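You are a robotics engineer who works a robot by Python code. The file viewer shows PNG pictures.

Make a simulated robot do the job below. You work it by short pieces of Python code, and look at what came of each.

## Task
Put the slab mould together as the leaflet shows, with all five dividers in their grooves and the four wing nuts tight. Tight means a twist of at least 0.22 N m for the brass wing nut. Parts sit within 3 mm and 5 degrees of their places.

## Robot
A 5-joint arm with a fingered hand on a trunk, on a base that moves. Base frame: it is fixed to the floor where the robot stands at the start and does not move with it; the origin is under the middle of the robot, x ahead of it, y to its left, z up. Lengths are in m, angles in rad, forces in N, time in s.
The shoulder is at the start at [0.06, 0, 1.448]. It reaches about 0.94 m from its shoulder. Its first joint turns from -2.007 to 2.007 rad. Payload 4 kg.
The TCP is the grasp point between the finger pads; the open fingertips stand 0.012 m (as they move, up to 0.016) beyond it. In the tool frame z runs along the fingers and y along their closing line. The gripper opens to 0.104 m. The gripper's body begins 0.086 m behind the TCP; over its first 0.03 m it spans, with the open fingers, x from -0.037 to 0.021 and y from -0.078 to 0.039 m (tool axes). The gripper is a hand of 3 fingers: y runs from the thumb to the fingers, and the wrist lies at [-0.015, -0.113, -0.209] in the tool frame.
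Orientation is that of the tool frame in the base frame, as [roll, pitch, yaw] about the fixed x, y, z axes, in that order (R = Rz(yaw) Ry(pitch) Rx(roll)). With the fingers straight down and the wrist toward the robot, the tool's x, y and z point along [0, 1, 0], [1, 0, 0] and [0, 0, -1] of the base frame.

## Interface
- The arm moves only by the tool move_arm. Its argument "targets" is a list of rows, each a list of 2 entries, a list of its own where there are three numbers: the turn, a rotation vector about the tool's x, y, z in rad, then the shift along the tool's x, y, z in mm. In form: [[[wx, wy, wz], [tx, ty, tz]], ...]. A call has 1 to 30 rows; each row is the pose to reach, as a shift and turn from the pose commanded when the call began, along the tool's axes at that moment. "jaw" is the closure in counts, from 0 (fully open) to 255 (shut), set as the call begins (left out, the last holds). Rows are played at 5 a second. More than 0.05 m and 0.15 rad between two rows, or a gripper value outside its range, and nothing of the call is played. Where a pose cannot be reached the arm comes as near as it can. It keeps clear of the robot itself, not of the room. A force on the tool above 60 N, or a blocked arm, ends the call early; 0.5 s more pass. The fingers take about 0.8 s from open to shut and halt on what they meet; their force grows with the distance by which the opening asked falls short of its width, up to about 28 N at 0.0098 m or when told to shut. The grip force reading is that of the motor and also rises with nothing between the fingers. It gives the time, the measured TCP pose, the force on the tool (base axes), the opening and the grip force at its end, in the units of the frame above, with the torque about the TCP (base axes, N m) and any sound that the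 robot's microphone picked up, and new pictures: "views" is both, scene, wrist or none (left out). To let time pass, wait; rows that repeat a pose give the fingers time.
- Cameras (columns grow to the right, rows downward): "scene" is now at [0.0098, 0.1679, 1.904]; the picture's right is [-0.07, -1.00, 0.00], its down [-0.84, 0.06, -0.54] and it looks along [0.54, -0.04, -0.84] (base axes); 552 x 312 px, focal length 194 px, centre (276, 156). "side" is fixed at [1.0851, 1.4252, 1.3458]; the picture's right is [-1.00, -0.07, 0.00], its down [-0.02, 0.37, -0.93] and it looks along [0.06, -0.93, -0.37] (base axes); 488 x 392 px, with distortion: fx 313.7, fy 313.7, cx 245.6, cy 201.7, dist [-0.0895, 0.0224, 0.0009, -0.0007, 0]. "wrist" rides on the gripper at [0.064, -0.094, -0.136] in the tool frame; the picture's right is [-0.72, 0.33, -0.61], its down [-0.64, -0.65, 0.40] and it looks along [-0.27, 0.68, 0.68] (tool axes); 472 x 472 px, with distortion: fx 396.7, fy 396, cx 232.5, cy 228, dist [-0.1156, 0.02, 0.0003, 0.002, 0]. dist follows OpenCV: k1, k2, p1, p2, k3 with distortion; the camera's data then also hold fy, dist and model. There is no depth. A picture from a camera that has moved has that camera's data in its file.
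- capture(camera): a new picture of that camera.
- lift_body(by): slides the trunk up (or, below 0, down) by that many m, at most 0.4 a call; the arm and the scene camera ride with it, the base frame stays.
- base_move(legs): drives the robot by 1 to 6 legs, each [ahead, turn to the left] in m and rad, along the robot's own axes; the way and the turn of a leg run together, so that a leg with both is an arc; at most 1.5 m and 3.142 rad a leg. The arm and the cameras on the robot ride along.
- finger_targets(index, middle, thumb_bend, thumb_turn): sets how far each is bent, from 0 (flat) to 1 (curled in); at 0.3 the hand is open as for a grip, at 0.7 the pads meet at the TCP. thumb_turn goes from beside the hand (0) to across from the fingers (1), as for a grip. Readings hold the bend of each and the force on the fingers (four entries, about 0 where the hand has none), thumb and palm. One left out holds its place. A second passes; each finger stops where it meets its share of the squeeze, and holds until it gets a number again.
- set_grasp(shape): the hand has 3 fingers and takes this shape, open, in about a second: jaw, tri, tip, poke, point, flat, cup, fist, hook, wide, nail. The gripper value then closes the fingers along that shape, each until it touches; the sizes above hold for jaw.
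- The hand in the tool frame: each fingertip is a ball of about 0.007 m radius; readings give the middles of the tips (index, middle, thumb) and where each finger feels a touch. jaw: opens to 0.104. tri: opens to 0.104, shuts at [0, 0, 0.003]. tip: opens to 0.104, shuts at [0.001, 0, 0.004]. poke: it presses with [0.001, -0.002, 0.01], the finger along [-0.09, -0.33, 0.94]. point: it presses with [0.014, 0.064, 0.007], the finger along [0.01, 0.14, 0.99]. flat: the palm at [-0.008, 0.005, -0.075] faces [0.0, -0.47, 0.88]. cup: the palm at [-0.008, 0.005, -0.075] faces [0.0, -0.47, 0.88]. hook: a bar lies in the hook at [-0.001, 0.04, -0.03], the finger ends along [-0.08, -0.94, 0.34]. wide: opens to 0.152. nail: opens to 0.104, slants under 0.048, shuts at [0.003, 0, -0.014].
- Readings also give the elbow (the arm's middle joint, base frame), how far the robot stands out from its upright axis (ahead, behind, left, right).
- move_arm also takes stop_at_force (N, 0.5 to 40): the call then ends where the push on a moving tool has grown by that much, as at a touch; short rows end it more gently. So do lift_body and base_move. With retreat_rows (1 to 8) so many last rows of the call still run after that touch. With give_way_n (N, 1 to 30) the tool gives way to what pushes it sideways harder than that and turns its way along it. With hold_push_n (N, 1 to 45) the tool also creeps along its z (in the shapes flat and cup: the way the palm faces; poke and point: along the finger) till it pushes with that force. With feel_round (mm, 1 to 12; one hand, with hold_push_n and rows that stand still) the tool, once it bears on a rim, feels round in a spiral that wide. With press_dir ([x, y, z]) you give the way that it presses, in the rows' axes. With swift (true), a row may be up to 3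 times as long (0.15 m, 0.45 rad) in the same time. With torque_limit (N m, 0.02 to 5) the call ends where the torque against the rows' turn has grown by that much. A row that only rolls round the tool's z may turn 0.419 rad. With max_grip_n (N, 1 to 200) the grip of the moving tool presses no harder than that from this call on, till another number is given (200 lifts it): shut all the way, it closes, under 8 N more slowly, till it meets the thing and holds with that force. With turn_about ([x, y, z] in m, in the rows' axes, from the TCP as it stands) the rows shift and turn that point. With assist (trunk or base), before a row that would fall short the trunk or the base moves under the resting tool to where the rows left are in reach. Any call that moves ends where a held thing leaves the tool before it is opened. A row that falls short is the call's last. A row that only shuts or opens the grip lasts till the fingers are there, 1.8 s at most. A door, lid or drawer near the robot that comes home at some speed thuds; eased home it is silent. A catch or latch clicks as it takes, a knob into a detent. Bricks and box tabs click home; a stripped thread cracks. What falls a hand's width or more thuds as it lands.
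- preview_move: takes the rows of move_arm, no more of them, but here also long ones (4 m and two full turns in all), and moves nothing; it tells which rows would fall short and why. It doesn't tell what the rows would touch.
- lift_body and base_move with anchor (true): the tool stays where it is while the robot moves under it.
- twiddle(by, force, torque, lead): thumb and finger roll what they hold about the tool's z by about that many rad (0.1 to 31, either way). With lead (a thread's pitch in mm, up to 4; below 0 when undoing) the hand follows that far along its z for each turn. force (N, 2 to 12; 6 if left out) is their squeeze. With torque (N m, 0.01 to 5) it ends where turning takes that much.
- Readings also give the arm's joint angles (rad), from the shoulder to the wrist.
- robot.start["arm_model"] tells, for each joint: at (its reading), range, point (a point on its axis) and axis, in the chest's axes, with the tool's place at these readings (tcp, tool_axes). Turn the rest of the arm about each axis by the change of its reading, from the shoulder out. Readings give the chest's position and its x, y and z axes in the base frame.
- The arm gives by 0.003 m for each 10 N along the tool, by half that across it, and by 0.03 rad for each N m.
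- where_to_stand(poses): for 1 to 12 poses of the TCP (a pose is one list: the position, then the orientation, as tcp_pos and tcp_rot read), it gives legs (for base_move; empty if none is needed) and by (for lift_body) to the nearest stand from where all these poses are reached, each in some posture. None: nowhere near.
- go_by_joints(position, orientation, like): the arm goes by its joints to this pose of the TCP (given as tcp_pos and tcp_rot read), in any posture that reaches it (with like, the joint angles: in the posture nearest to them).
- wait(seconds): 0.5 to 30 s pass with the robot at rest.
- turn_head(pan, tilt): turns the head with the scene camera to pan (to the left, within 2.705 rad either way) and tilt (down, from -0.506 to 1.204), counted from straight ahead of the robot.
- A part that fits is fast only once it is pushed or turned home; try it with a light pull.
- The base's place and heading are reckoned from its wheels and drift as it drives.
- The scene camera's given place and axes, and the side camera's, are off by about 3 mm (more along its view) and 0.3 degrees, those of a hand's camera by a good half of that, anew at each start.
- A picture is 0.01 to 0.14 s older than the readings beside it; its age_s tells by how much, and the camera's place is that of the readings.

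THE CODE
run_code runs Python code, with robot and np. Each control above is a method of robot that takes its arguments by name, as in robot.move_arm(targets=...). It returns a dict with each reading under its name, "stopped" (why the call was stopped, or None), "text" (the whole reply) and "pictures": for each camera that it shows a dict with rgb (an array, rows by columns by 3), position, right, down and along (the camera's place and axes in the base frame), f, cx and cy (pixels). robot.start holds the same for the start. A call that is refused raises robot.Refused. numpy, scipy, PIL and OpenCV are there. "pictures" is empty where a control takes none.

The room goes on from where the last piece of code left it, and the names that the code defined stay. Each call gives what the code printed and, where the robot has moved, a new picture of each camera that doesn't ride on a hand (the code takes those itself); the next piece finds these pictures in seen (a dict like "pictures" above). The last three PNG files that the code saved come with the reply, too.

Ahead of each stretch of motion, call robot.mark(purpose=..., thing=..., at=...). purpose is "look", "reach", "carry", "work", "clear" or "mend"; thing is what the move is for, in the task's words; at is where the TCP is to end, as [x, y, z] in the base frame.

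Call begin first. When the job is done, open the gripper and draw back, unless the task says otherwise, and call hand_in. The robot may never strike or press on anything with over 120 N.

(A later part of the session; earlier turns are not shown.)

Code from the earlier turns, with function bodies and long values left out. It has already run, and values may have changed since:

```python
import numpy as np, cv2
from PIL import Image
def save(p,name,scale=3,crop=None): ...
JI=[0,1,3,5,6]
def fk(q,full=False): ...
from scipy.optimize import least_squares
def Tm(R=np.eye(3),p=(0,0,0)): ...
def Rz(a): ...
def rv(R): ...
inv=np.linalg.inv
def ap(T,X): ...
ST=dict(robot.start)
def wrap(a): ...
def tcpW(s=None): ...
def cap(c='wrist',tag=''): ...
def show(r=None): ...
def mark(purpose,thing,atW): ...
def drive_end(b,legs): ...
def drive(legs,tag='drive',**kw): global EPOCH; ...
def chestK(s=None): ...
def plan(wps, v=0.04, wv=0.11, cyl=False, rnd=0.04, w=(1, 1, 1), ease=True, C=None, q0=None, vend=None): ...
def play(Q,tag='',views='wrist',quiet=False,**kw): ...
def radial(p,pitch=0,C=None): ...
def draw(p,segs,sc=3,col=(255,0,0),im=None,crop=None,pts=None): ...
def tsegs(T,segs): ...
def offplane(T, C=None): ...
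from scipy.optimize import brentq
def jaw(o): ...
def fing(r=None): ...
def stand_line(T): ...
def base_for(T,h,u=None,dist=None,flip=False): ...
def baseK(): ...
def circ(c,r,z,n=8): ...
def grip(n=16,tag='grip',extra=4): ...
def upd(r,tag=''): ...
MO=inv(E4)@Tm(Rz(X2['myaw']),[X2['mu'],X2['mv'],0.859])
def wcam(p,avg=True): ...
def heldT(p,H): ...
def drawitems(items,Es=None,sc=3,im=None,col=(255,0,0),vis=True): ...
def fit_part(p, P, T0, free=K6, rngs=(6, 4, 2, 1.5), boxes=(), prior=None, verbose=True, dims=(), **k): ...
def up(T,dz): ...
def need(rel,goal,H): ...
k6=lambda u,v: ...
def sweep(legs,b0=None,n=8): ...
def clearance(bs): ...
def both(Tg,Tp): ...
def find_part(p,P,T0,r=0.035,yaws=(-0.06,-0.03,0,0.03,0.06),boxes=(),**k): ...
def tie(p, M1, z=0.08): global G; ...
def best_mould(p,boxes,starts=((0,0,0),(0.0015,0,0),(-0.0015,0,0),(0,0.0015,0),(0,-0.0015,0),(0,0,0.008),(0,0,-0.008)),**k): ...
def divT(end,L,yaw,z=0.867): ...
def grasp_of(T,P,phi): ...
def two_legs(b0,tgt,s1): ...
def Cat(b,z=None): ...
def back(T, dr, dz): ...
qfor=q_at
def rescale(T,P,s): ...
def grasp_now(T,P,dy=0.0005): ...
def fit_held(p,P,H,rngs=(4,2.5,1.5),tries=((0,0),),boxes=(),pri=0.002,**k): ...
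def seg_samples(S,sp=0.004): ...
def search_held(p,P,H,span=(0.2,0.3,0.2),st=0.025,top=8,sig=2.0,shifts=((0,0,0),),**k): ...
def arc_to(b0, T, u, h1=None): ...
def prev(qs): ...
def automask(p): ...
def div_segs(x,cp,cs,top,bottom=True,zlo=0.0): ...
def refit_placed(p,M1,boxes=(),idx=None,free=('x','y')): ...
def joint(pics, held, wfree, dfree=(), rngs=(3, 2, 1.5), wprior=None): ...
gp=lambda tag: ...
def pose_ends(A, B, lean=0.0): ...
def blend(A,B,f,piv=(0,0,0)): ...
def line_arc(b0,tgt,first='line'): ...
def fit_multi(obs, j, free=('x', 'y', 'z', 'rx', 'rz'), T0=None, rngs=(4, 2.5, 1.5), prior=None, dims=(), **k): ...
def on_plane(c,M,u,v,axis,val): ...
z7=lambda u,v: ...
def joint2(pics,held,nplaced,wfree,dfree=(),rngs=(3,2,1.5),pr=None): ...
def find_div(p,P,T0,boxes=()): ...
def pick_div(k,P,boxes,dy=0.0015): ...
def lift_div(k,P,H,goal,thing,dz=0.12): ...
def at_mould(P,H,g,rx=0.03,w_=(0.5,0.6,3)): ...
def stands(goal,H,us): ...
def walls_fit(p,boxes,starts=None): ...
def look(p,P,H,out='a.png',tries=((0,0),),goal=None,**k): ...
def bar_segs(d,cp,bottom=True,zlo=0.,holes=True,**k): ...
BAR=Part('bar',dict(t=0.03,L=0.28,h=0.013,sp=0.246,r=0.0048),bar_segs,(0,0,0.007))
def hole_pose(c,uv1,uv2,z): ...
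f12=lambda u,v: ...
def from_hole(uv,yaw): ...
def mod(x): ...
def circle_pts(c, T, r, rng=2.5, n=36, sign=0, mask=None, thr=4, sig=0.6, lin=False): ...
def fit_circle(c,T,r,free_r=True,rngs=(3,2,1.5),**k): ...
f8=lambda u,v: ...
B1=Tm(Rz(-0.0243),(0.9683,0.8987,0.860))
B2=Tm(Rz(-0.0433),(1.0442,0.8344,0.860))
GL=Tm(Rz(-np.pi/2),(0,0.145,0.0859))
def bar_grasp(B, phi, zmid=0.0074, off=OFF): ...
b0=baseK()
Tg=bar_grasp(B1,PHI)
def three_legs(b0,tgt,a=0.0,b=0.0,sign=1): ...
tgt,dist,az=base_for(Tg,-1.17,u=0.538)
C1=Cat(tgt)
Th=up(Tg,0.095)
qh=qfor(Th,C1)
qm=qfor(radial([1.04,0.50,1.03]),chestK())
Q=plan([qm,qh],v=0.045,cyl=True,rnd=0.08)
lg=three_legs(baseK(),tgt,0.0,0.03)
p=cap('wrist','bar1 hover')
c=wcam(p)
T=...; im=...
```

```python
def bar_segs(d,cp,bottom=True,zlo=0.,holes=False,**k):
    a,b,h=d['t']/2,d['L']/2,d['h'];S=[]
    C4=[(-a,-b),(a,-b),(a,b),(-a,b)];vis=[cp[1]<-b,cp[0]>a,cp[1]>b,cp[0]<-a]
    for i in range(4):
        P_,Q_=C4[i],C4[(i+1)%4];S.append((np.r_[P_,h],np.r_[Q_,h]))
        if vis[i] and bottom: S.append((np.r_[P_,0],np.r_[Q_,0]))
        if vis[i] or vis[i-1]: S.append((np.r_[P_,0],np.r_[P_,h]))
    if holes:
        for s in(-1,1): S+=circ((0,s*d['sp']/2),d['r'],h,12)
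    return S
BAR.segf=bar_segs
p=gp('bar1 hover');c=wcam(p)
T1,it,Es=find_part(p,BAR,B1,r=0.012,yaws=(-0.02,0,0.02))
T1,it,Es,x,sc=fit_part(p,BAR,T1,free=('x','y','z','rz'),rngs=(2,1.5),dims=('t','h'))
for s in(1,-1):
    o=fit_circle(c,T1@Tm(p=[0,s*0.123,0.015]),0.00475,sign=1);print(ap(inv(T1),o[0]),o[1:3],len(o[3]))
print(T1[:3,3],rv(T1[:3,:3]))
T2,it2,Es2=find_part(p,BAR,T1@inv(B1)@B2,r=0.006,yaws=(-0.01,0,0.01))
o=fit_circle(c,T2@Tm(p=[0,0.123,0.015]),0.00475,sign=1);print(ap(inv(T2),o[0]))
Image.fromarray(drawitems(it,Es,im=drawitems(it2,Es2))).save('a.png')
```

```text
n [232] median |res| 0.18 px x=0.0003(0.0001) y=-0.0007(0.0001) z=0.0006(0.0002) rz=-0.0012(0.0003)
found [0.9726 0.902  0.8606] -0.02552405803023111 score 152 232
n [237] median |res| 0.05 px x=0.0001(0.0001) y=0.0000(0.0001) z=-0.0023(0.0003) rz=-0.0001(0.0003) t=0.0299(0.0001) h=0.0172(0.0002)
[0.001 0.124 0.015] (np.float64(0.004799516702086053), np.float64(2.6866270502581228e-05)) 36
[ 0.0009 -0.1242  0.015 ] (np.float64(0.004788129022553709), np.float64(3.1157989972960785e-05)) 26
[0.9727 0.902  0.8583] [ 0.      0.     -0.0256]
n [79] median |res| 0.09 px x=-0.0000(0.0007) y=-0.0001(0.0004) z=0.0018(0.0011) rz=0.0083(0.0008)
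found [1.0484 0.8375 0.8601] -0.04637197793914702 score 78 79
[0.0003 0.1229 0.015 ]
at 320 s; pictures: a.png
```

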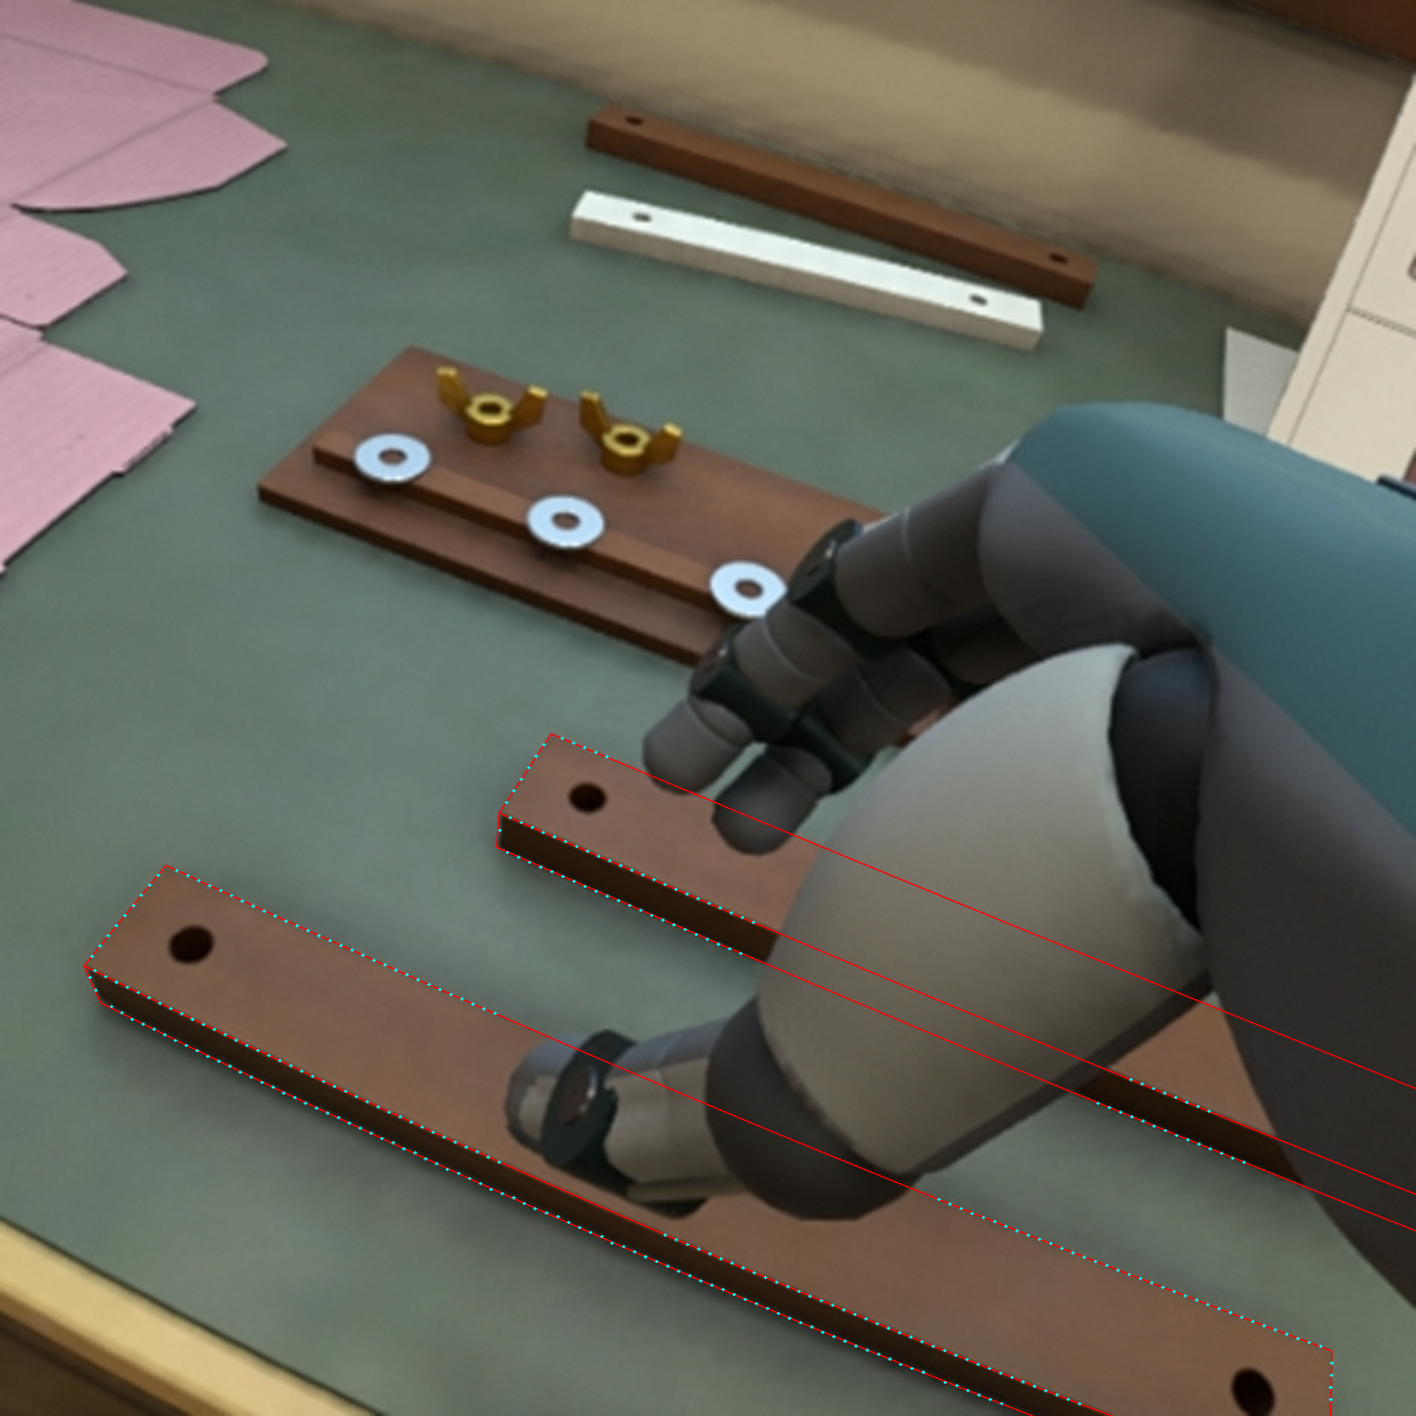

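```python
B1n=Tm(Rz(-0.0256),(0.9727,0.902,0.8603));B2n=T2.copy()
def bar_now(B,**k):
    phi=brentq(lambda f:offplane(bar_grasp(B,f,**k)),0.1,1.0);return bar_grasp(B,phi,**k),phi
Tg,phi=bar_now(B1n);print(phi,Tg[:3,3],qfor(Tg,chestK())[JI])
H0=inv(Tg)@B1n
for h in(-1.7,-1.9): print(base_for(MO@GL@inv(H0),h,u=0.615))
```

```text
0.5216525300556606 [0.9736 0.9172 0.8768] [-1.7194  0.9877  2.1405 -0.7926  0.7625]
(array([ 0.615 ,  0.9962, -1.7   ]), np.float64(0.6461238225235671), np.float64(-1.0076698995635252))
(array([ 0.615,  1.012, -1.9  ]), np.float64(0.6679784394921576), np.float64(-1.0076698995635252))
at 320 s; pictures: none, as the robot has not moved
```

```python
mark('reach','brown bar',Tg[:3,3])
Q=plan([up(Tg,0.03),Tg],v=0.03,rnd=0.02)
r=play(Q,'bar1 down');fing()
p=gp('bar1 down');c=wcam(p)
print('tips over bench',ap(tcpW(),np.array(r['fingertips']))[:,2]-0.860,'in bar',ap(inv(B1n)@tcpW(),np.array(r['fingertips'])))
Image.fromarray(draw(c,tsegs(B1n,BAR.segs(ap(inv(B1n),c['position']),holes=True)),3)).save('a.png')
```

```text
t 321.3 stop None | tcpW [0.9735 0.9183 0.8767] y [ 0.9997 -0.0258  0.0022] z [ 0.0149  0.5019 -0.8648] | F [0.4393 0.3835 0.2   ] M [-0.0098 -0.0018 -0.01  ] open 0.0453 grip 0.2 | q [-1.721  0.986  2.145 -0.799  0.764] base [ 0.5406  0.6752 -1.1608] chest z 1.2476
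   >> ['touch: [-, [-0.0153, 0.0286, 0.0113], -]', "joints allow a turn about the tool's z of: [0.0, 0.0]"]
bend [0.52, 0.52, 0.54, 1.0] ff [0.1, 0.8, 0.1, 0.1, 0.1, 0.1] tips [[0.0059, 0.0299, 0.0044], [-0.0103, 0.0299, 0.0034], [0.0007, -0.0314, 0.0025]] touch [None, [-0.0153, 0.0286, 0.0113], None]
tips over bench [0.0159 0.0087 0.0148] in bar [[ 0.0303  0.0236  0.0156]
 [ 0.0303  0.0091  0.0084]
 [-0.031   0.0181  0.0145]]
at 321 s; pictures: scene, side, a.png
```

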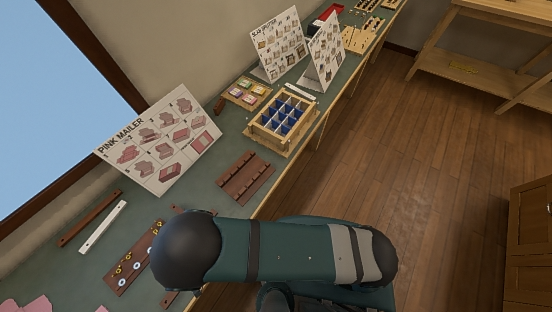

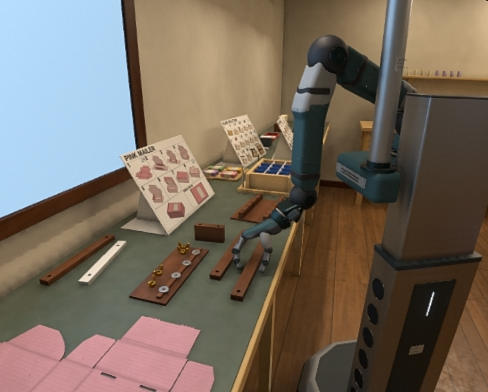

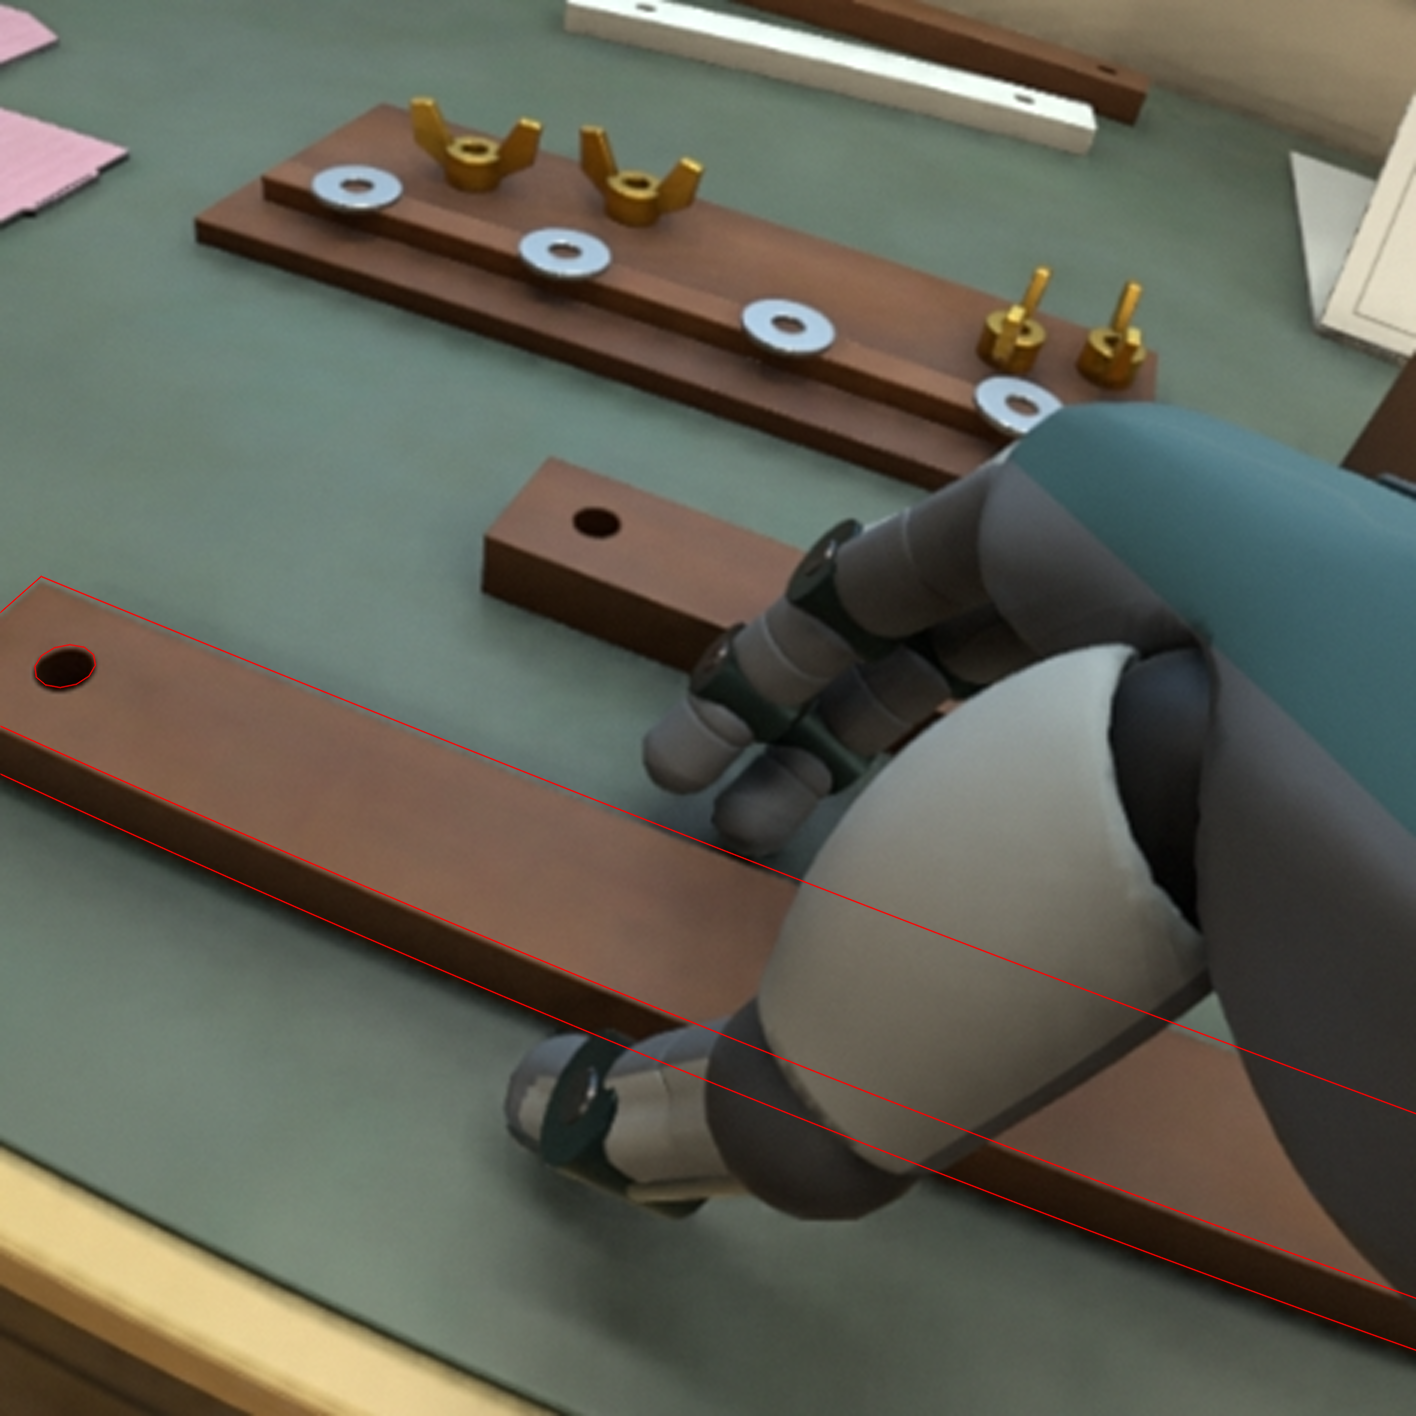

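```python
r=grip(14,'bar1 grip')
T=tcpW();mark('carry','brown bar',(MO@GL@inv(H0))[:3,3])
H=inv(T)@B1n
Q=plan([up(T,0.035)],v=0.02)
r=play(Q,'bar1 lift');fing()
p=gp('bar1 lift')
H,it,Es=fit_held(p,BAR,H,tries=((0,0),(0.03,0),(-0.03,0),(0,0.03),(0,-0.03)),pri=0.003)
print('tips in bar',ap(inv(H),np.array(r['fingertips'])))
Image.fromarray(drawitems(it,Es)).save('a.png')
```

```text
>> ['mean force: [0.4, 0.05, 0.86]', 'touch: [[0.0054, 0.0142, 0.0052], [-0.0114, 0.0151, 0.0039], [-0.0004, -0.0161, 0.0041]]', "joints allow a turn about the tool's z of: [0.0, 0.0]"]
bend [0.61, 0.61, 0.59, 1.0] ff [5.5, 2.6, 0.0, 0.0, 8.2, 0.0] tips [[0.006, 0.0192, 0.004], [-0.0113, 0.0204, 0.002], [0.0001, -0.0207, 0.0026]] touch [[0.0054, 0.0142, 0.0052], [-0.0114, 0.0151, 0.0039], [-0.0004, -0.0161, 0.0041]]
bend [0.61, 0.61, 0.59, 1.0] ff [5.3, 3.0, 0.0, 0.0, 8.5, 0.0] tips [[0.006, 0.0192, 0.004], [-0.0119, 0.02, 0.0043], [0.0001, -0.0207, 0.0026]] touch [[0.0049, 0.0135, 0.0046], [-0.0119, 0.0136, 0.004], [0.0004, -0.0164, 0.0028]]
bend [0.61, 0.61, 0.59, 1.0] ff [5.4, 3.1, 0.1, 0.1, 8.4, 0.0] tips [[0.006, 0.0192, 0.004], [-0.0119, 0.02, 0.0043], [0.0001, -0.0207, 0.0026]] touch [[0.0045, 0.0142, 0.0049], [-0.0117, 0.014, 0.0038], [0.0003, -0.0158, 0.0022]]
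bend [0.61, 0.61, 0.59, 1.0] ff [5.6, 3.3, 0.0, 0.0, 8.3, 0.0] tips [[0.006, 0.0192, 0.004], [-0.0119, 0.02, 0.0043], [0.0001, -0.0207, 0.0026]] touch [[0.0051, 0.0136, 0.0052], [-0.012, 0.0155, 0.0048], [-0.0004, -0.0155, 0.0028]]
t 324.1 stop None | tcpW [0.9734 0.9168 0.878 ] y [ 0.9997 -0.0253  0.0031] z [ 0.0154  0.501  -0.8653] | F [-0.1366 -0.9388  2.    ] M [ 0.0007 -0.0608 -0.05  ] open 0.0267 grip 9.7 | q [-1.719  0.984  2.145 -0.798  0.763] base [ 0.5406  0.6752 -1.1608] chest z 1.2476
t 325.4 stop None | tcpW [0.973  0.9171 0.911 ] y [ 0.9997 -0.0243  0.0014] z [ 0.0134  0.501  -0.8653] | F [ 0.3511  0.8756 -1.6   ] M [ 0.051 -0.001 -0.04 ] open 0.0235 grip 14.2 | q [-1.721  0.88   2.197 -0.744  0.764] base [ 0.5406  0.6752 -1.1608] chest z 1.2489
   >> ['touch: [[0.0056, 0.0163, 0.0111], [-0.0116, 0.0155, 0.0042], [0.0002, -0.0141, 0.0022]]', "joints allow a turn about the tool's z of: [0.0, 0.0]"]
bend [0.64, 0.6, 0.61, 1.0] ff [5.4, 6.3, 0.0, 0.0, 11.1, 0.0] tips [[0.0062, 0.0157, 0.003], [-0.0119, 0.02, 0.0043], [-0.0004, -0.0196, 0.0034]] touch [[0.0056, 0.0163, 0.0111], [-0.0116, 0.0155, 0.0042], [0.0002, -0.0141, 0.0022]]
held: score 214 of 214 turn in hand [-0.0142  0.1905 -0.0178] grip point [-0.0171 -0.0009 -0.0029]
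tips in bar [[ 0.0145  0.0232  0.0219]
 [ 0.021   0.0085  0.0126]
 [-0.0193  0.0172  0.0115]]
at 325 s; pictures: scene, side, a.png
```

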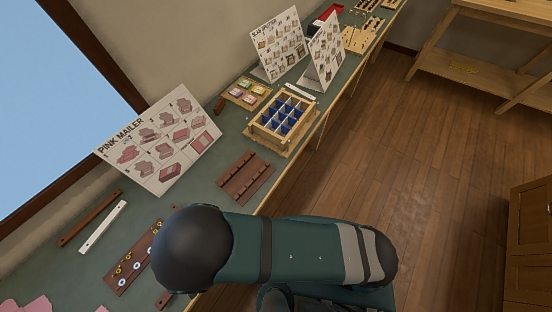

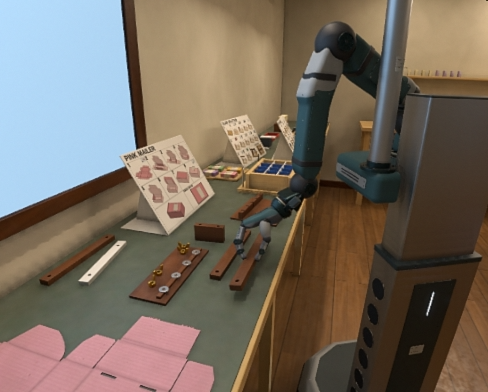

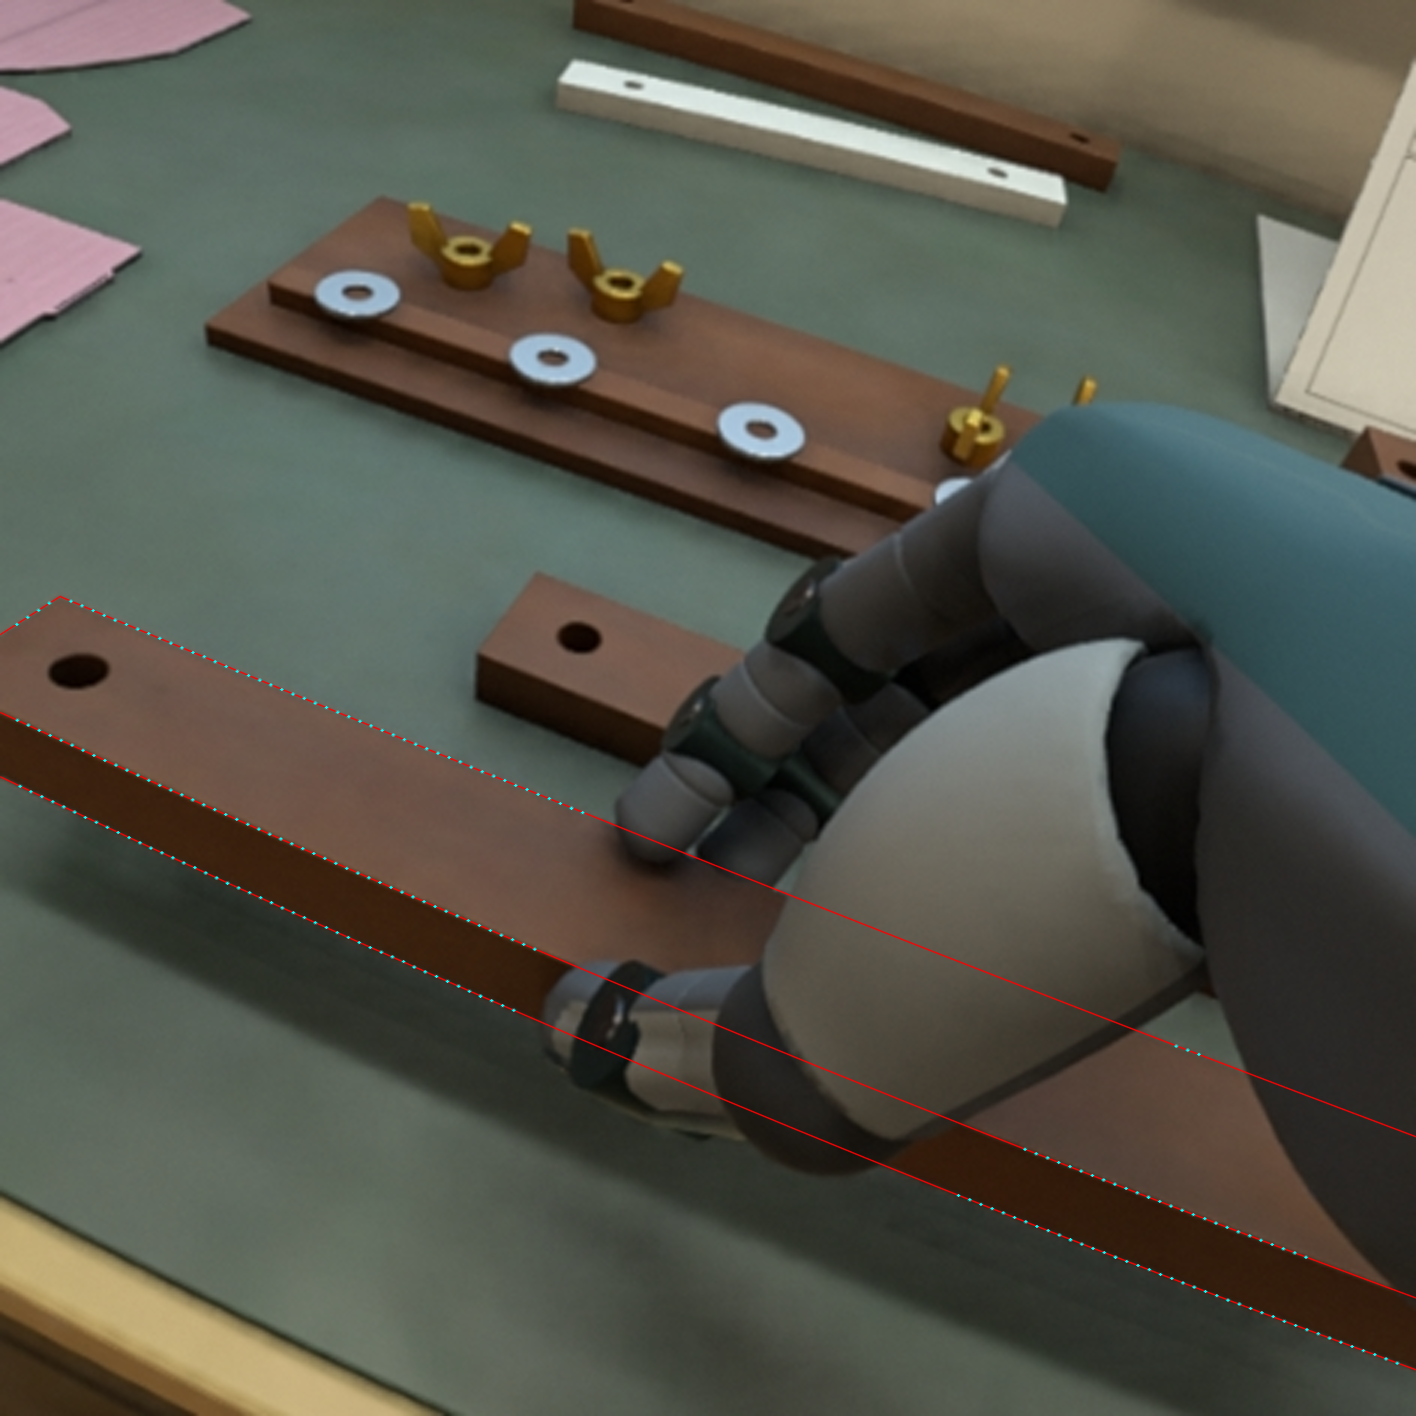

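```python
p2=cap('wrist','bar1 lift2');fing(ST);print(ST['time_s'])
H2,it,Es=fit_held(p2,BAR,H,pri=0.003)
TL=MO@GL@inv(H2)
for u in(0.615,0.64,0.66):
    for h in(-1.3,-1.6,-1.9):
        b,dist,az=base_for(TL,h,u=u);w_=stand_line(TL)[0];print(u,h,b,round(dist,3),round(az,3),'3d reach',np.hypot(dist,1.249-w_[2]).round(3),round(clearance([b]),3))
```

```text
bend [0.64, 0.6, 0.61, 1.0] ff [5.4, 6.3, 0.0, 0.0, 11.1, 0.0] tips [[0.0062, 0.0157, 0.003], [-0.0119, 0.02, 0.0043], [-0.0004, -0.0196, 0.0034]] touch [[0.0056, 0.0163, 0.0111], [-0.0116, 0.0155, 0.0042], [0.0002, -0.0141, 0.0022]]
325.4
held: score 214 of 214 turn in hand [0.0006 0.0001 0.0005] grip point [-0.0171 -0.0008 -0.0029]
0.615 -1.3 [ 0.615   1.0466 -1.3   ] 0.651 -1.061 3d reach 0.666 0.179
0.615 -1.6 [ 0.615   1.0806 -1.6   ] 0.687 -1.061 3d reach 0.701 0.206
0.615 -1.9 [ 0.615  1.109 -1.9  ] 0.724 -1.061 3d reach 0.737 0.229
0.64 -1.3 [ 0.64    1.0019 -1.3   ] 0.6 -1.061 3d reach 0.616 0.129
0.64 -1.6 [ 0.64    1.0359 -1.6   ] 0.636 -1.061 3d reach 0.651 0.155
0.64 -1.9 [ 0.64    1.0643 -1.9   ] 0.672 -1.061 3d reach 0.687 0.178
0.66 -1.3 [ 0.66    0.9661 -1.3   ] 0.559 -1.061 3d reach 0.576 0.089
0.66 -1.6 [ 0.66    1.0001 -1.6   ] 0.595 -1.061 3d reach 0.611 0.114
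0.66 -1.9 [ 0.66    1.0285 -1.9   ] 0.631 -1.061 3d reach 0.646 0.138
at 325 s; pictures: none, as the robot has not moved
```

```python
mark('mend','brown bar',tcpW()[:3,3])
r=upd(robot.finger_targets(index=0.615),'ease');fing();show(r)
p=cap('wrist','bar1 eased')
H,it,Es=fit_held(p,BAR,H2,tries=((0,0),(0.03,0),(-0.03,0),(0,0.03),(0,-0.03)),pri=0.003)
print('tips in bar',ap(inv(H),np.array(r['fingertips'])))
Image.fromarray(drawitems(it,Es)).save('a.png')
```

```text
bend [0.6, 0.58, 0.62, 1.0] ff [0.5, 8.8, 0.0, 0.0, 8.7, 0.1] tips [[0.0051, 0.0197, 0.003], [-0.012, 0.0219, 0.0047], [0.0026, -0.0149, 0.0019]] touch [[0.0017, 0.0193, 0.0079], [-0.0106, 0.0177, 0.0041], [0.001, -0.0107, 0.0031]]
t 326.3 stop None | tcpW [0.9731 0.9173 0.9113] y [ 0.9997 -0.0243  0.0014] z [ 0.0134  0.501  -0.8653] | F [ 0.8859  0.1587 -1.7   ] M [-0.0046 -0.0313  0.01  ] open 0.0211 grip 9.0 | q [-1.721  0.88   2.196 -0.744  0.764] base [ 0.5406  0.6752 -1.1608] chest z 1.2489
held: score 78 of 78 turn in hand [-0.3711 -0.6143 -0.2142] grip point [-0.0183 -0.0027  0.0002]
tips in bar [[ 0.022   0.0222  0.0208]
 [ 0.021   0.0136  0.0058]
 [-0.0089  0.0108  0.0318]]
at 326 s; pictures: scene, side, a.png
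```

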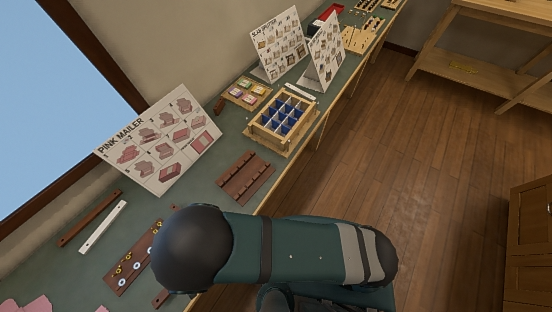

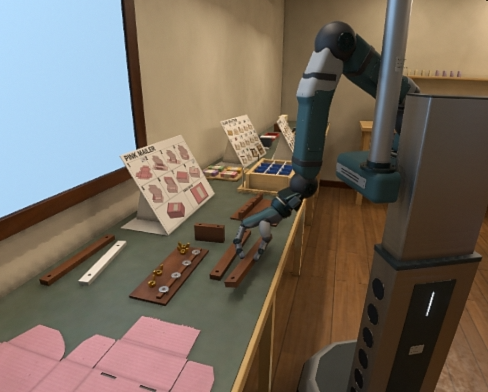

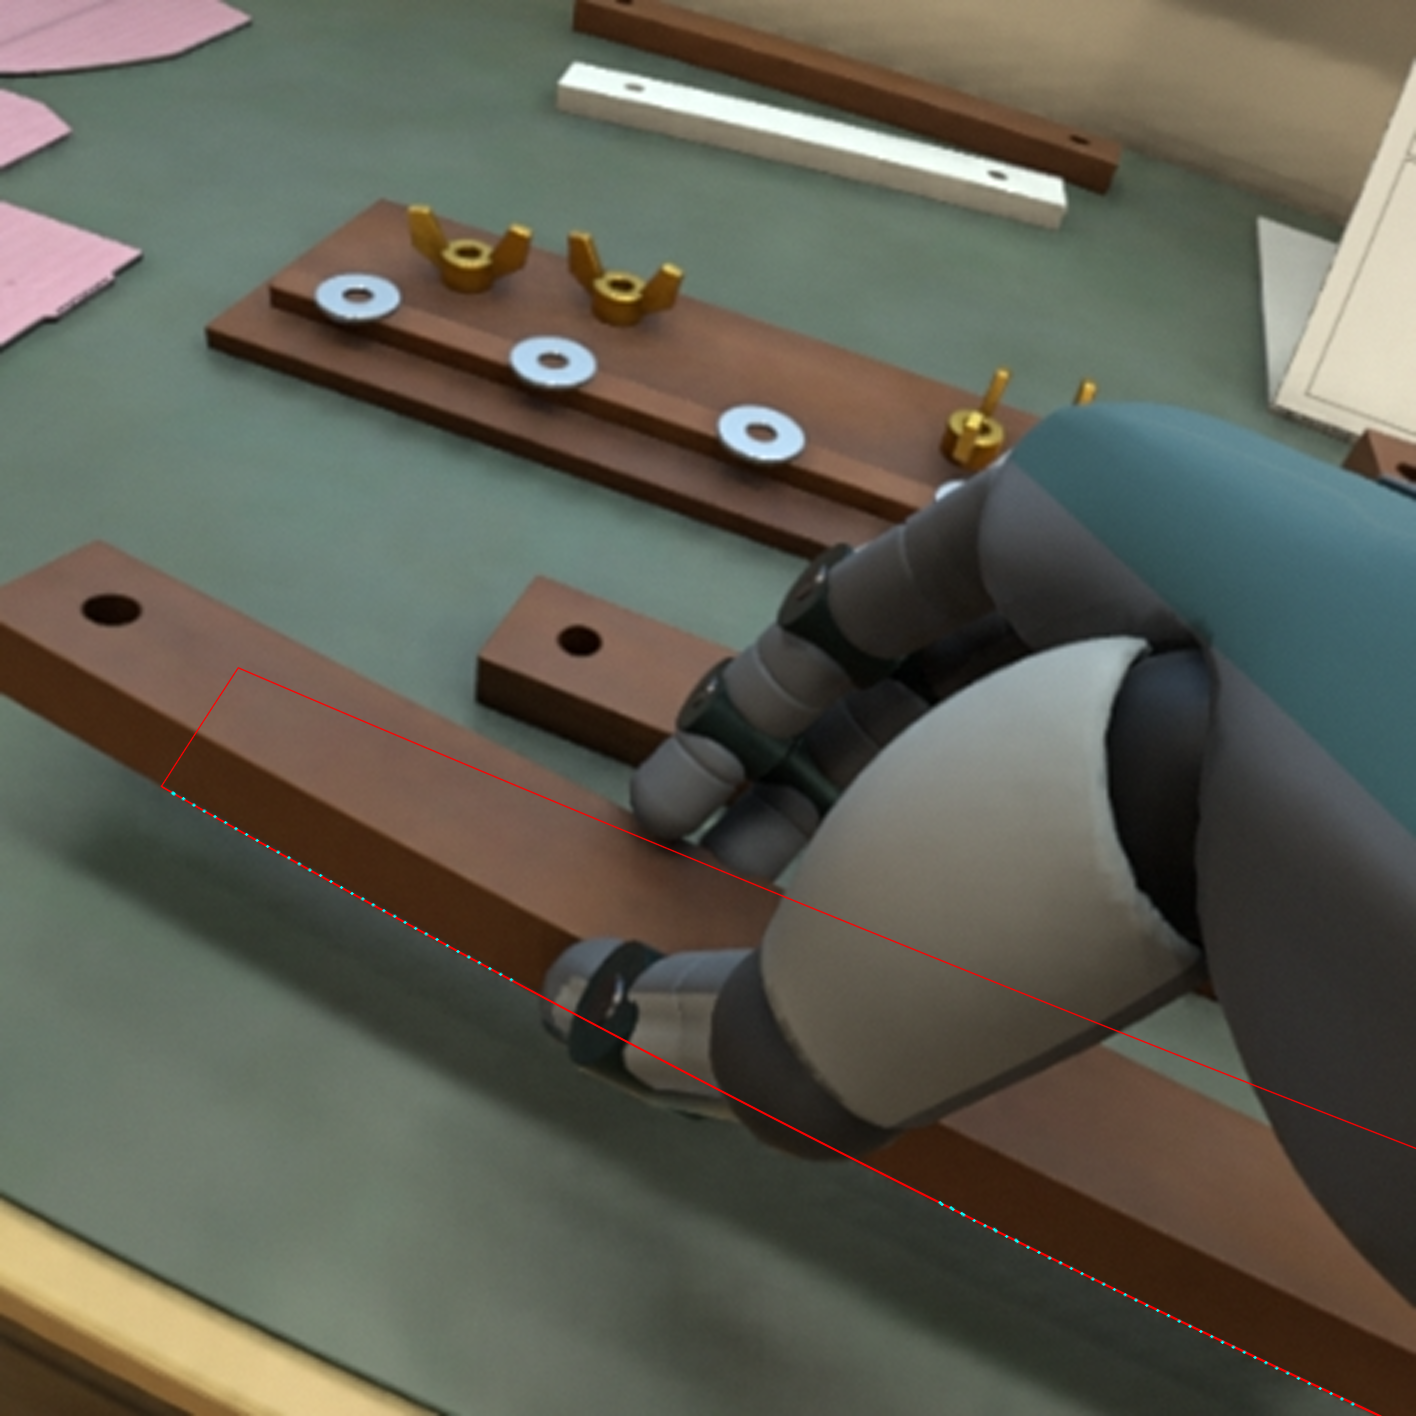

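```python
tr=search_held(p,BAR,H2,span=(0.12,0.1,0.25),st=0.02,top=10,shifts=((0,0,0),(0.002,0,0),(0.004,0,0)))
print(np.round(tr,3))
H,it,Es=fit_held(p,BAR,H2,tries=tr,pri=0.004)
print('tips in bar',ap(inv(H),np.array(r['fingertips'])),'vs level',rv(B1n[:3,:3].T@heldT(p,H)[:3,:3]))
c=wcam(p);Image.fromarray(draw(c,tsegs(heldT(p,H),BAR.segs(ap(inv(heldT(p,H)),c['position']),holes=True)),3,pts=Es[0][:,2:4])).save('a.png')
TL=MO@GL@inv(H)
for u in(0.615,0.64,0.66):
    for h in(-1.3,-1.6):
        b,dist,az=base_for(TL,h,u=u);w_=stand_line(TL)[0];print(u,h,b,round(dist,3),round(az,3),'3d reach',np.hypot(dist,1.249-w_[2]).round(3),round(clearance([b]),3))
```

```text
[[ 0.02  -0.09   0.02   0.002  0.     0.   ]
 [ 0.02  -0.09   0.04   0.002  0.     0.   ]
 [ 0.    -0.11   0.     0.002  0.     0.   ]
 [ 0.02  -0.09   0.     0.002  0.     0.   ]
 [ 0.    -0.11  -0.02   0.002  0.     0.   ]
 [ 0.    -0.11   0.04   0.002  0.     0.   ]
 [ 0.    -0.11   0.02   0.002  0.     0.   ]
 [ 0.02  -0.09  -0.02   0.002  0.     0.   ]
 [ 0.    -0.11  -0.04   0.002  0.     0.   ]
 [ 0.    -0.11   0.06   0.002  0.     0.   ]]
held: score 232 of 232 turn in hand [ 0.063   0.0498 -0.0575] grip point [-0.0169  0.0006 -0.0024]
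tips in bar [[ 0.0153  0.0235  0.0216]
 [ 0.0209  0.0094  0.0131]
 [-0.0179  0.0178  0.0132]] vs level [ 0.0437  0.2403 -0.082 ]
0.615 -1.3 [ 0.615   1.0449 -1.3   ] 0.647 -1.056 3d reach 0.662 0.178
0.615 -1.6 [ 0.615   1.0785 -1.6   ] 0.684 -1.056 3d reach 0.698 0.204
0.64 -1.3 [ 0.64    1.0007 -1.3   ] 0.597 -1.056 3d reach 0.613 0.128
0.64 -1.6 [ 0.64    1.0343 -1.6   ] 0.633 -1.056 3d reach 0.648 0.154
0.66 -1.3 [ 0.66    0.9653 -1.3   ] 0.556 -1.056 3d reach 0.573 0.089
0.66 -1.6 [ 0.66    0.9989 -1.6   ] 0.592 -1.056 3d reach 0.608 0.113
at 326 s; pictures: a.png
```

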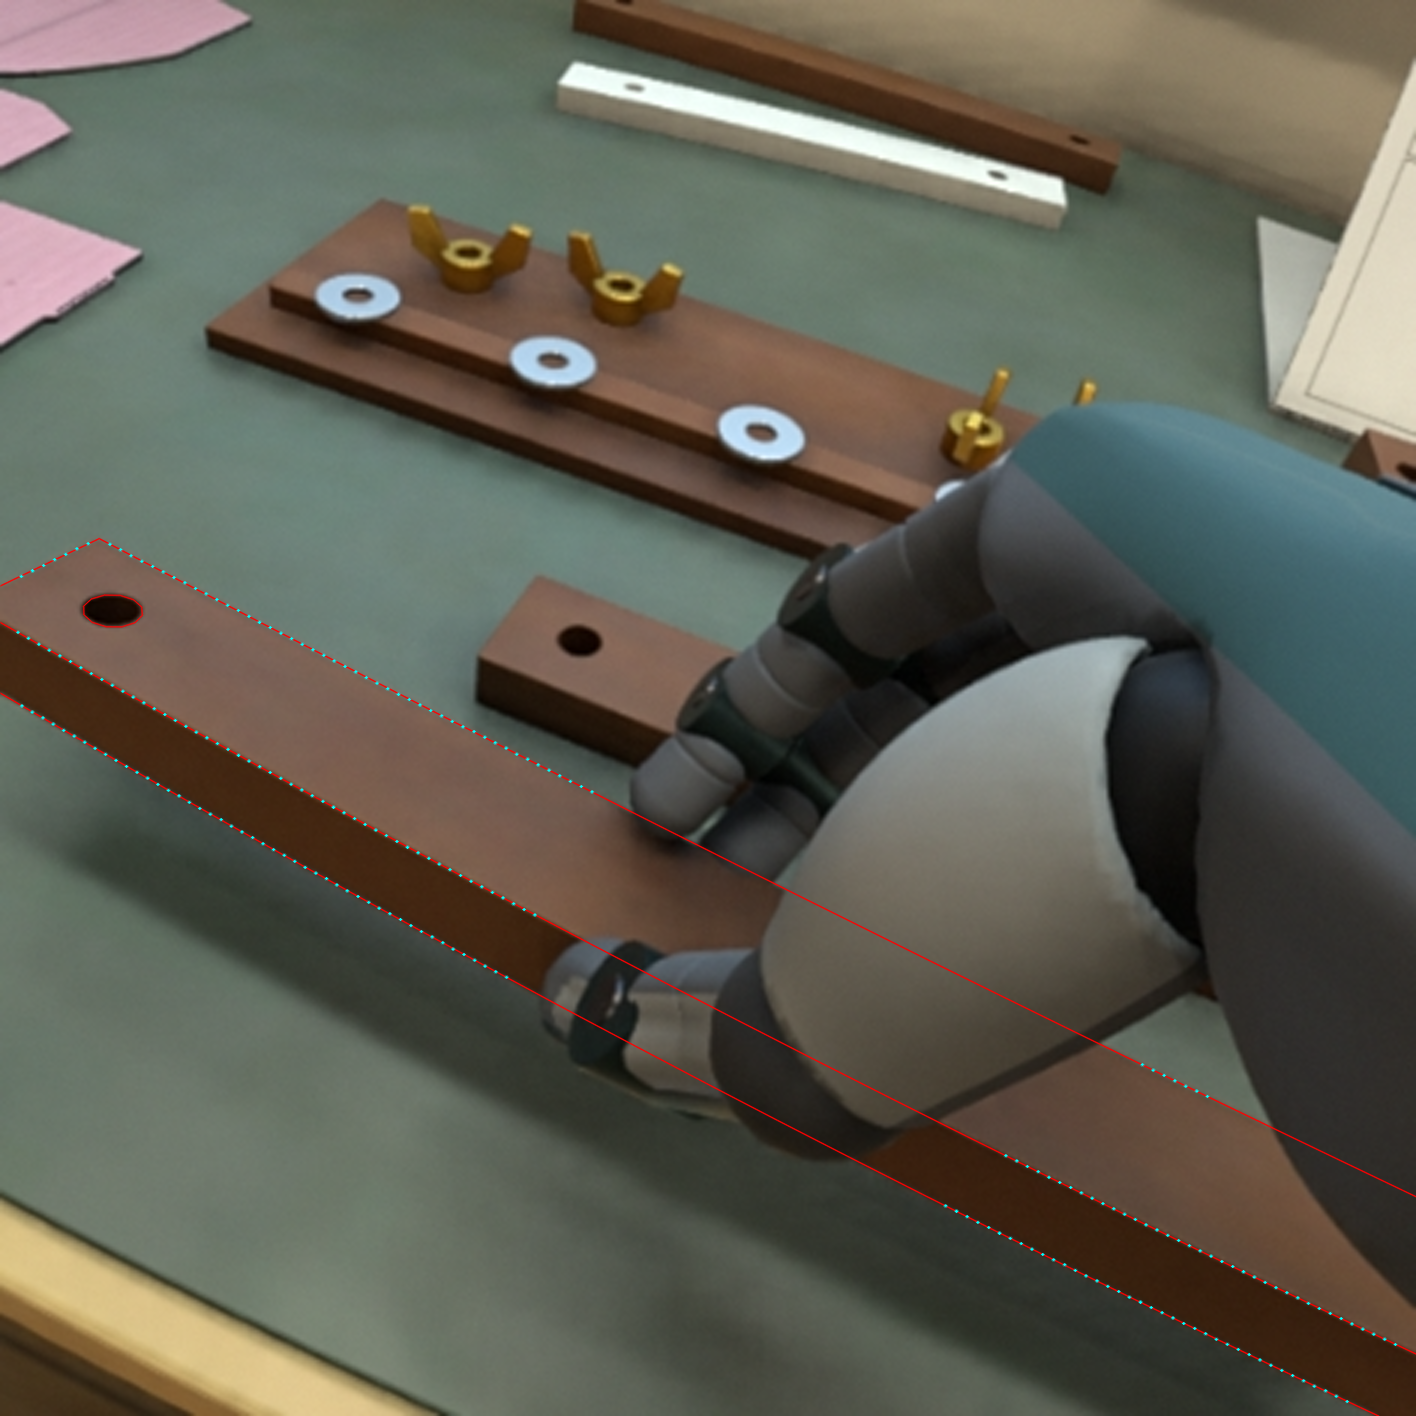

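```python
r=upd(robot.wait(seconds=1.5));fing()
p=cap('wrist','bar1 wait');Hn,it,Es=fit_held(p,BAR,H,pri=0.003)
print('tips in bar',ap(inv(Hn),np.array(r['fingertips'])),'vs level',rv(B1n[:3,:3].T@heldT(p,Hn)[:3,:3]),r['text'].split('\n')[3:6])
```

```text
bend [0.61, 0.58, 0.62, 1.0] ff [0.5, 8.8, 0.0, 0.1, 8.8, 0.0] tips [[0.0051, 0.0197, 0.003], [-0.012, 0.0219, 0.0047], [0.0026, -0.0149, 0.0019]] touch [[0.0019, 0.0179, 0.0084], [-0.011, 0.018, 0.0037], [0.0015, -0.0112, 0.0031]]
held: score 233 of 233 turn in hand [-0.0025  0.0034  0.0005] grip point [-0.0169  0.0006 -0.0025]
tips in bar [[ 0.0154  0.0235  0.0216]
 [ 0.021   0.0095  0.0131]
 [-0.0178  0.0179  0.0131]] vs level [ 0.0414  0.2438 -0.0811] ['wrist_force: [0.1, 0.1, -1.7]', 'mean force: [0.13, -0.09, -0.84]', 'wrist_torque: [0.02, 0.0, -0.03]']
at 328 s; pictures: scene, side
```

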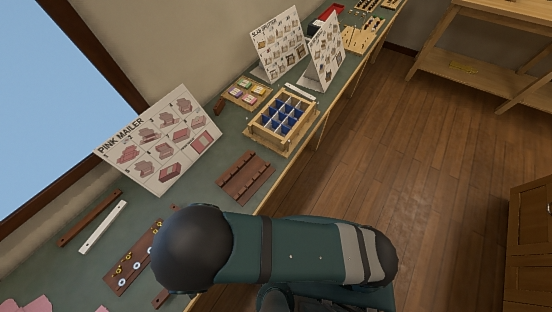

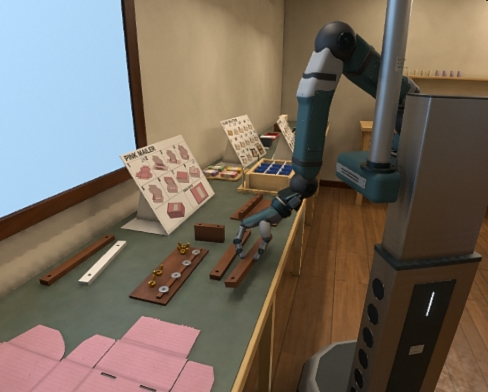

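```python
H=Hn;TL=MO@GL@inv(H);b0=baseK()
for u,h in((0.638,-1.55),(0.645,-1.65)):
  tl,dist,az=base_for(TL,h,u=u);print(tl,dist,qfor(up(TL,0.05),Cat(tl))[JI],qfor(TL,Cat(tl))[JI])
  for s1 in(-0.12,-0.2,-0.26):
    lg=two_legs(b0,tl,s1);sw=sweep(lg,n=10);print('  ',np.array(lg).ravel(),clearance(sweep(lg,n=20)),[(Cat(b)@fk(np.array(ST['joint angles'])))[:2,3].round(2).tolist() for b in sw[[4,9,14,19]]])
```

```text
[ 0.638  1.033 -1.55 ] 0.630473814458238 [-0.4937  1.1712  1.0577 -0.0817  0.5543] [-0.4937  1.2813  0.9926 -0.1267  0.5543]
   [-0.12   -1.0847 -0.2656  0.6946] 0.0281883629694845 [[1.03, 0.72], [0.97, 0.52], [1.1, 0.79], [1.13, 1.09]]
   [-0.2    -1.1626 -0.1906  0.7725] 0.04634759921557739 [[1.02, 0.74], [0.97, 0.56], [1.1, 0.81], [1.13, 1.09]]
   [-0.26   -1.2204 -0.1343  0.8303] 0.05062792713990456 [[1.02, 0.75], [0.97, 0.59], [1.1, 0.82], [1.13, 1.09]]
[ 0.645  1.031 -1.65 ] 0.628430666311644 [-0.5937  1.1644  1.0717 -0.089   0.5543] [-0.5937  1.2743  1.0075 -0.1347  0.5543]
   [-0.12   -1.054  -0.2644  0.5639] 0.03245985016021539 [[1.03, 0.72], [0.98, 0.53], [1.1, 0.77], [1.14, 1.04]]
   [-0.2    -1.1515 -0.1902  0.6614] 0.04648871279273511 [[1.02, 0.74], [0.97, 0.56], [1.1, 0.79], [1.14, 1.04]]
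   [-0.26   -1.2237 -0.1345  0.7336] 0.05057068595485306 [[1.02, 0.75], [0.97, 0.59], [1.1, 0.8], [1.14, 1.04]]
at 328 s; pictures: none, as the robot has not moved
```

```python
tl,dist,az=base_for(TL,-1.72,u=0.648);lg=two_legs(b0,tl,-0.2);print(tl,dist,np.array(lg),clearance(sweep(lg,n=20)))
mark('carry','brown bar',TL[:3,3])
r=play(plan([up(tcpW(),0.06)],v=0.03),'bar1 up',views=None);fing()
r=drive(lg,'left stand');fing()
p=cap('wrist','bar1 driven');Hn,it,Es=fit_held(p,BAR,H,tries=((0,0),(0.02,0),(-0.02,0),(0,0.02),(0,-0.02)),pri=0.003)
print('tips in bar',ap(inv(Hn),np.array(r['fingertips'])))
Image.fromarray(drawitems(it,Es)).save('a.png')
```

```text
[ 0.648   1.0326 -1.72  ] 0.6308127579519325 [[-0.2    -1.1279]
 [-0.1922  0.5678]] 0.046814278737283894
t 329.1 stop None | tcpW [0.973  0.916  0.9707] y [ 0.9997 -0.0253  0.0014] z [ 0.0139  0.501  -0.8653] | F [ 0.4745  0.1866 -1.5   ] M [0.0144 0.0331 0.05  ] open 0.0208 grip 8.9 | q [-1.719  0.689  2.271 -0.628  0.763] base [ 0.5406  0.6752 -1.1608] chest z 1.2489
   >> ['touch: [[0.0018, 0.0186, 0.0088], [-0.01, 0.0172, 0.0044], [0.0019, -0.0112, 0.0031]]', "joints allow a turn about the tool's z of: [0.0, 0.0]"]
bend [0.61, 0.58, 0.62, 1.0] ff [0.6, 8.7, 0.1, 0.0, 8.7, 0.1] tips [[0.0051, 0.0197, 0.003], [-0.012, 0.0219, 0.0047], [0.0026, -0.0149, 0.0019]] touch [[0.0018, 0.0186, 0.0088], [-0.01, 0.0172, 0.0044], [0.0019, -0.0112, 0.0031]]
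t 334.5 stop None | tcpW [1.147  1.006  0.9714] y [ 0.8338 -0.5521  0.0022] z [ 0.2778  0.4161 -0.8658] | F [ 0.4364 -0.7346 -1.7   ] M [0.0394 0.0071 0.    ] open 0.0204 grip 8.9 | q [-1.719  0.689  2.271 -0.628  0.763] base [ 0.6482  1.028  -1.7148] chest z 1.2483
bend [0.61, 0.58, 0.62, 1.0] ff [0.6, 8.4, 0.0, 0.0, 8.2, 0.0] tips [[0.0051, 0.0197, 0.003], [-0.012, 0.0219, 0.0047], [0.0026, -0.0149, 0.0019]] touch [[0.0018, 0.0192, 0.0085], [-0.0114, 0.0183, 0.0035], [0.0005, -0.0097, 0.0034]]
held: score 229 of 233 turn in hand [ 0.0044  0.0048 -0.0057] grip point [-0.0165  0.0008 -0.0023]
tips in bar [[ 0.015   0.0232  0.0215]
 [ 0.0207  0.0091  0.0131]
 [-0.0181  0.0173  0.0129]]
at 335 s; pictures: scene, side, a.png
```

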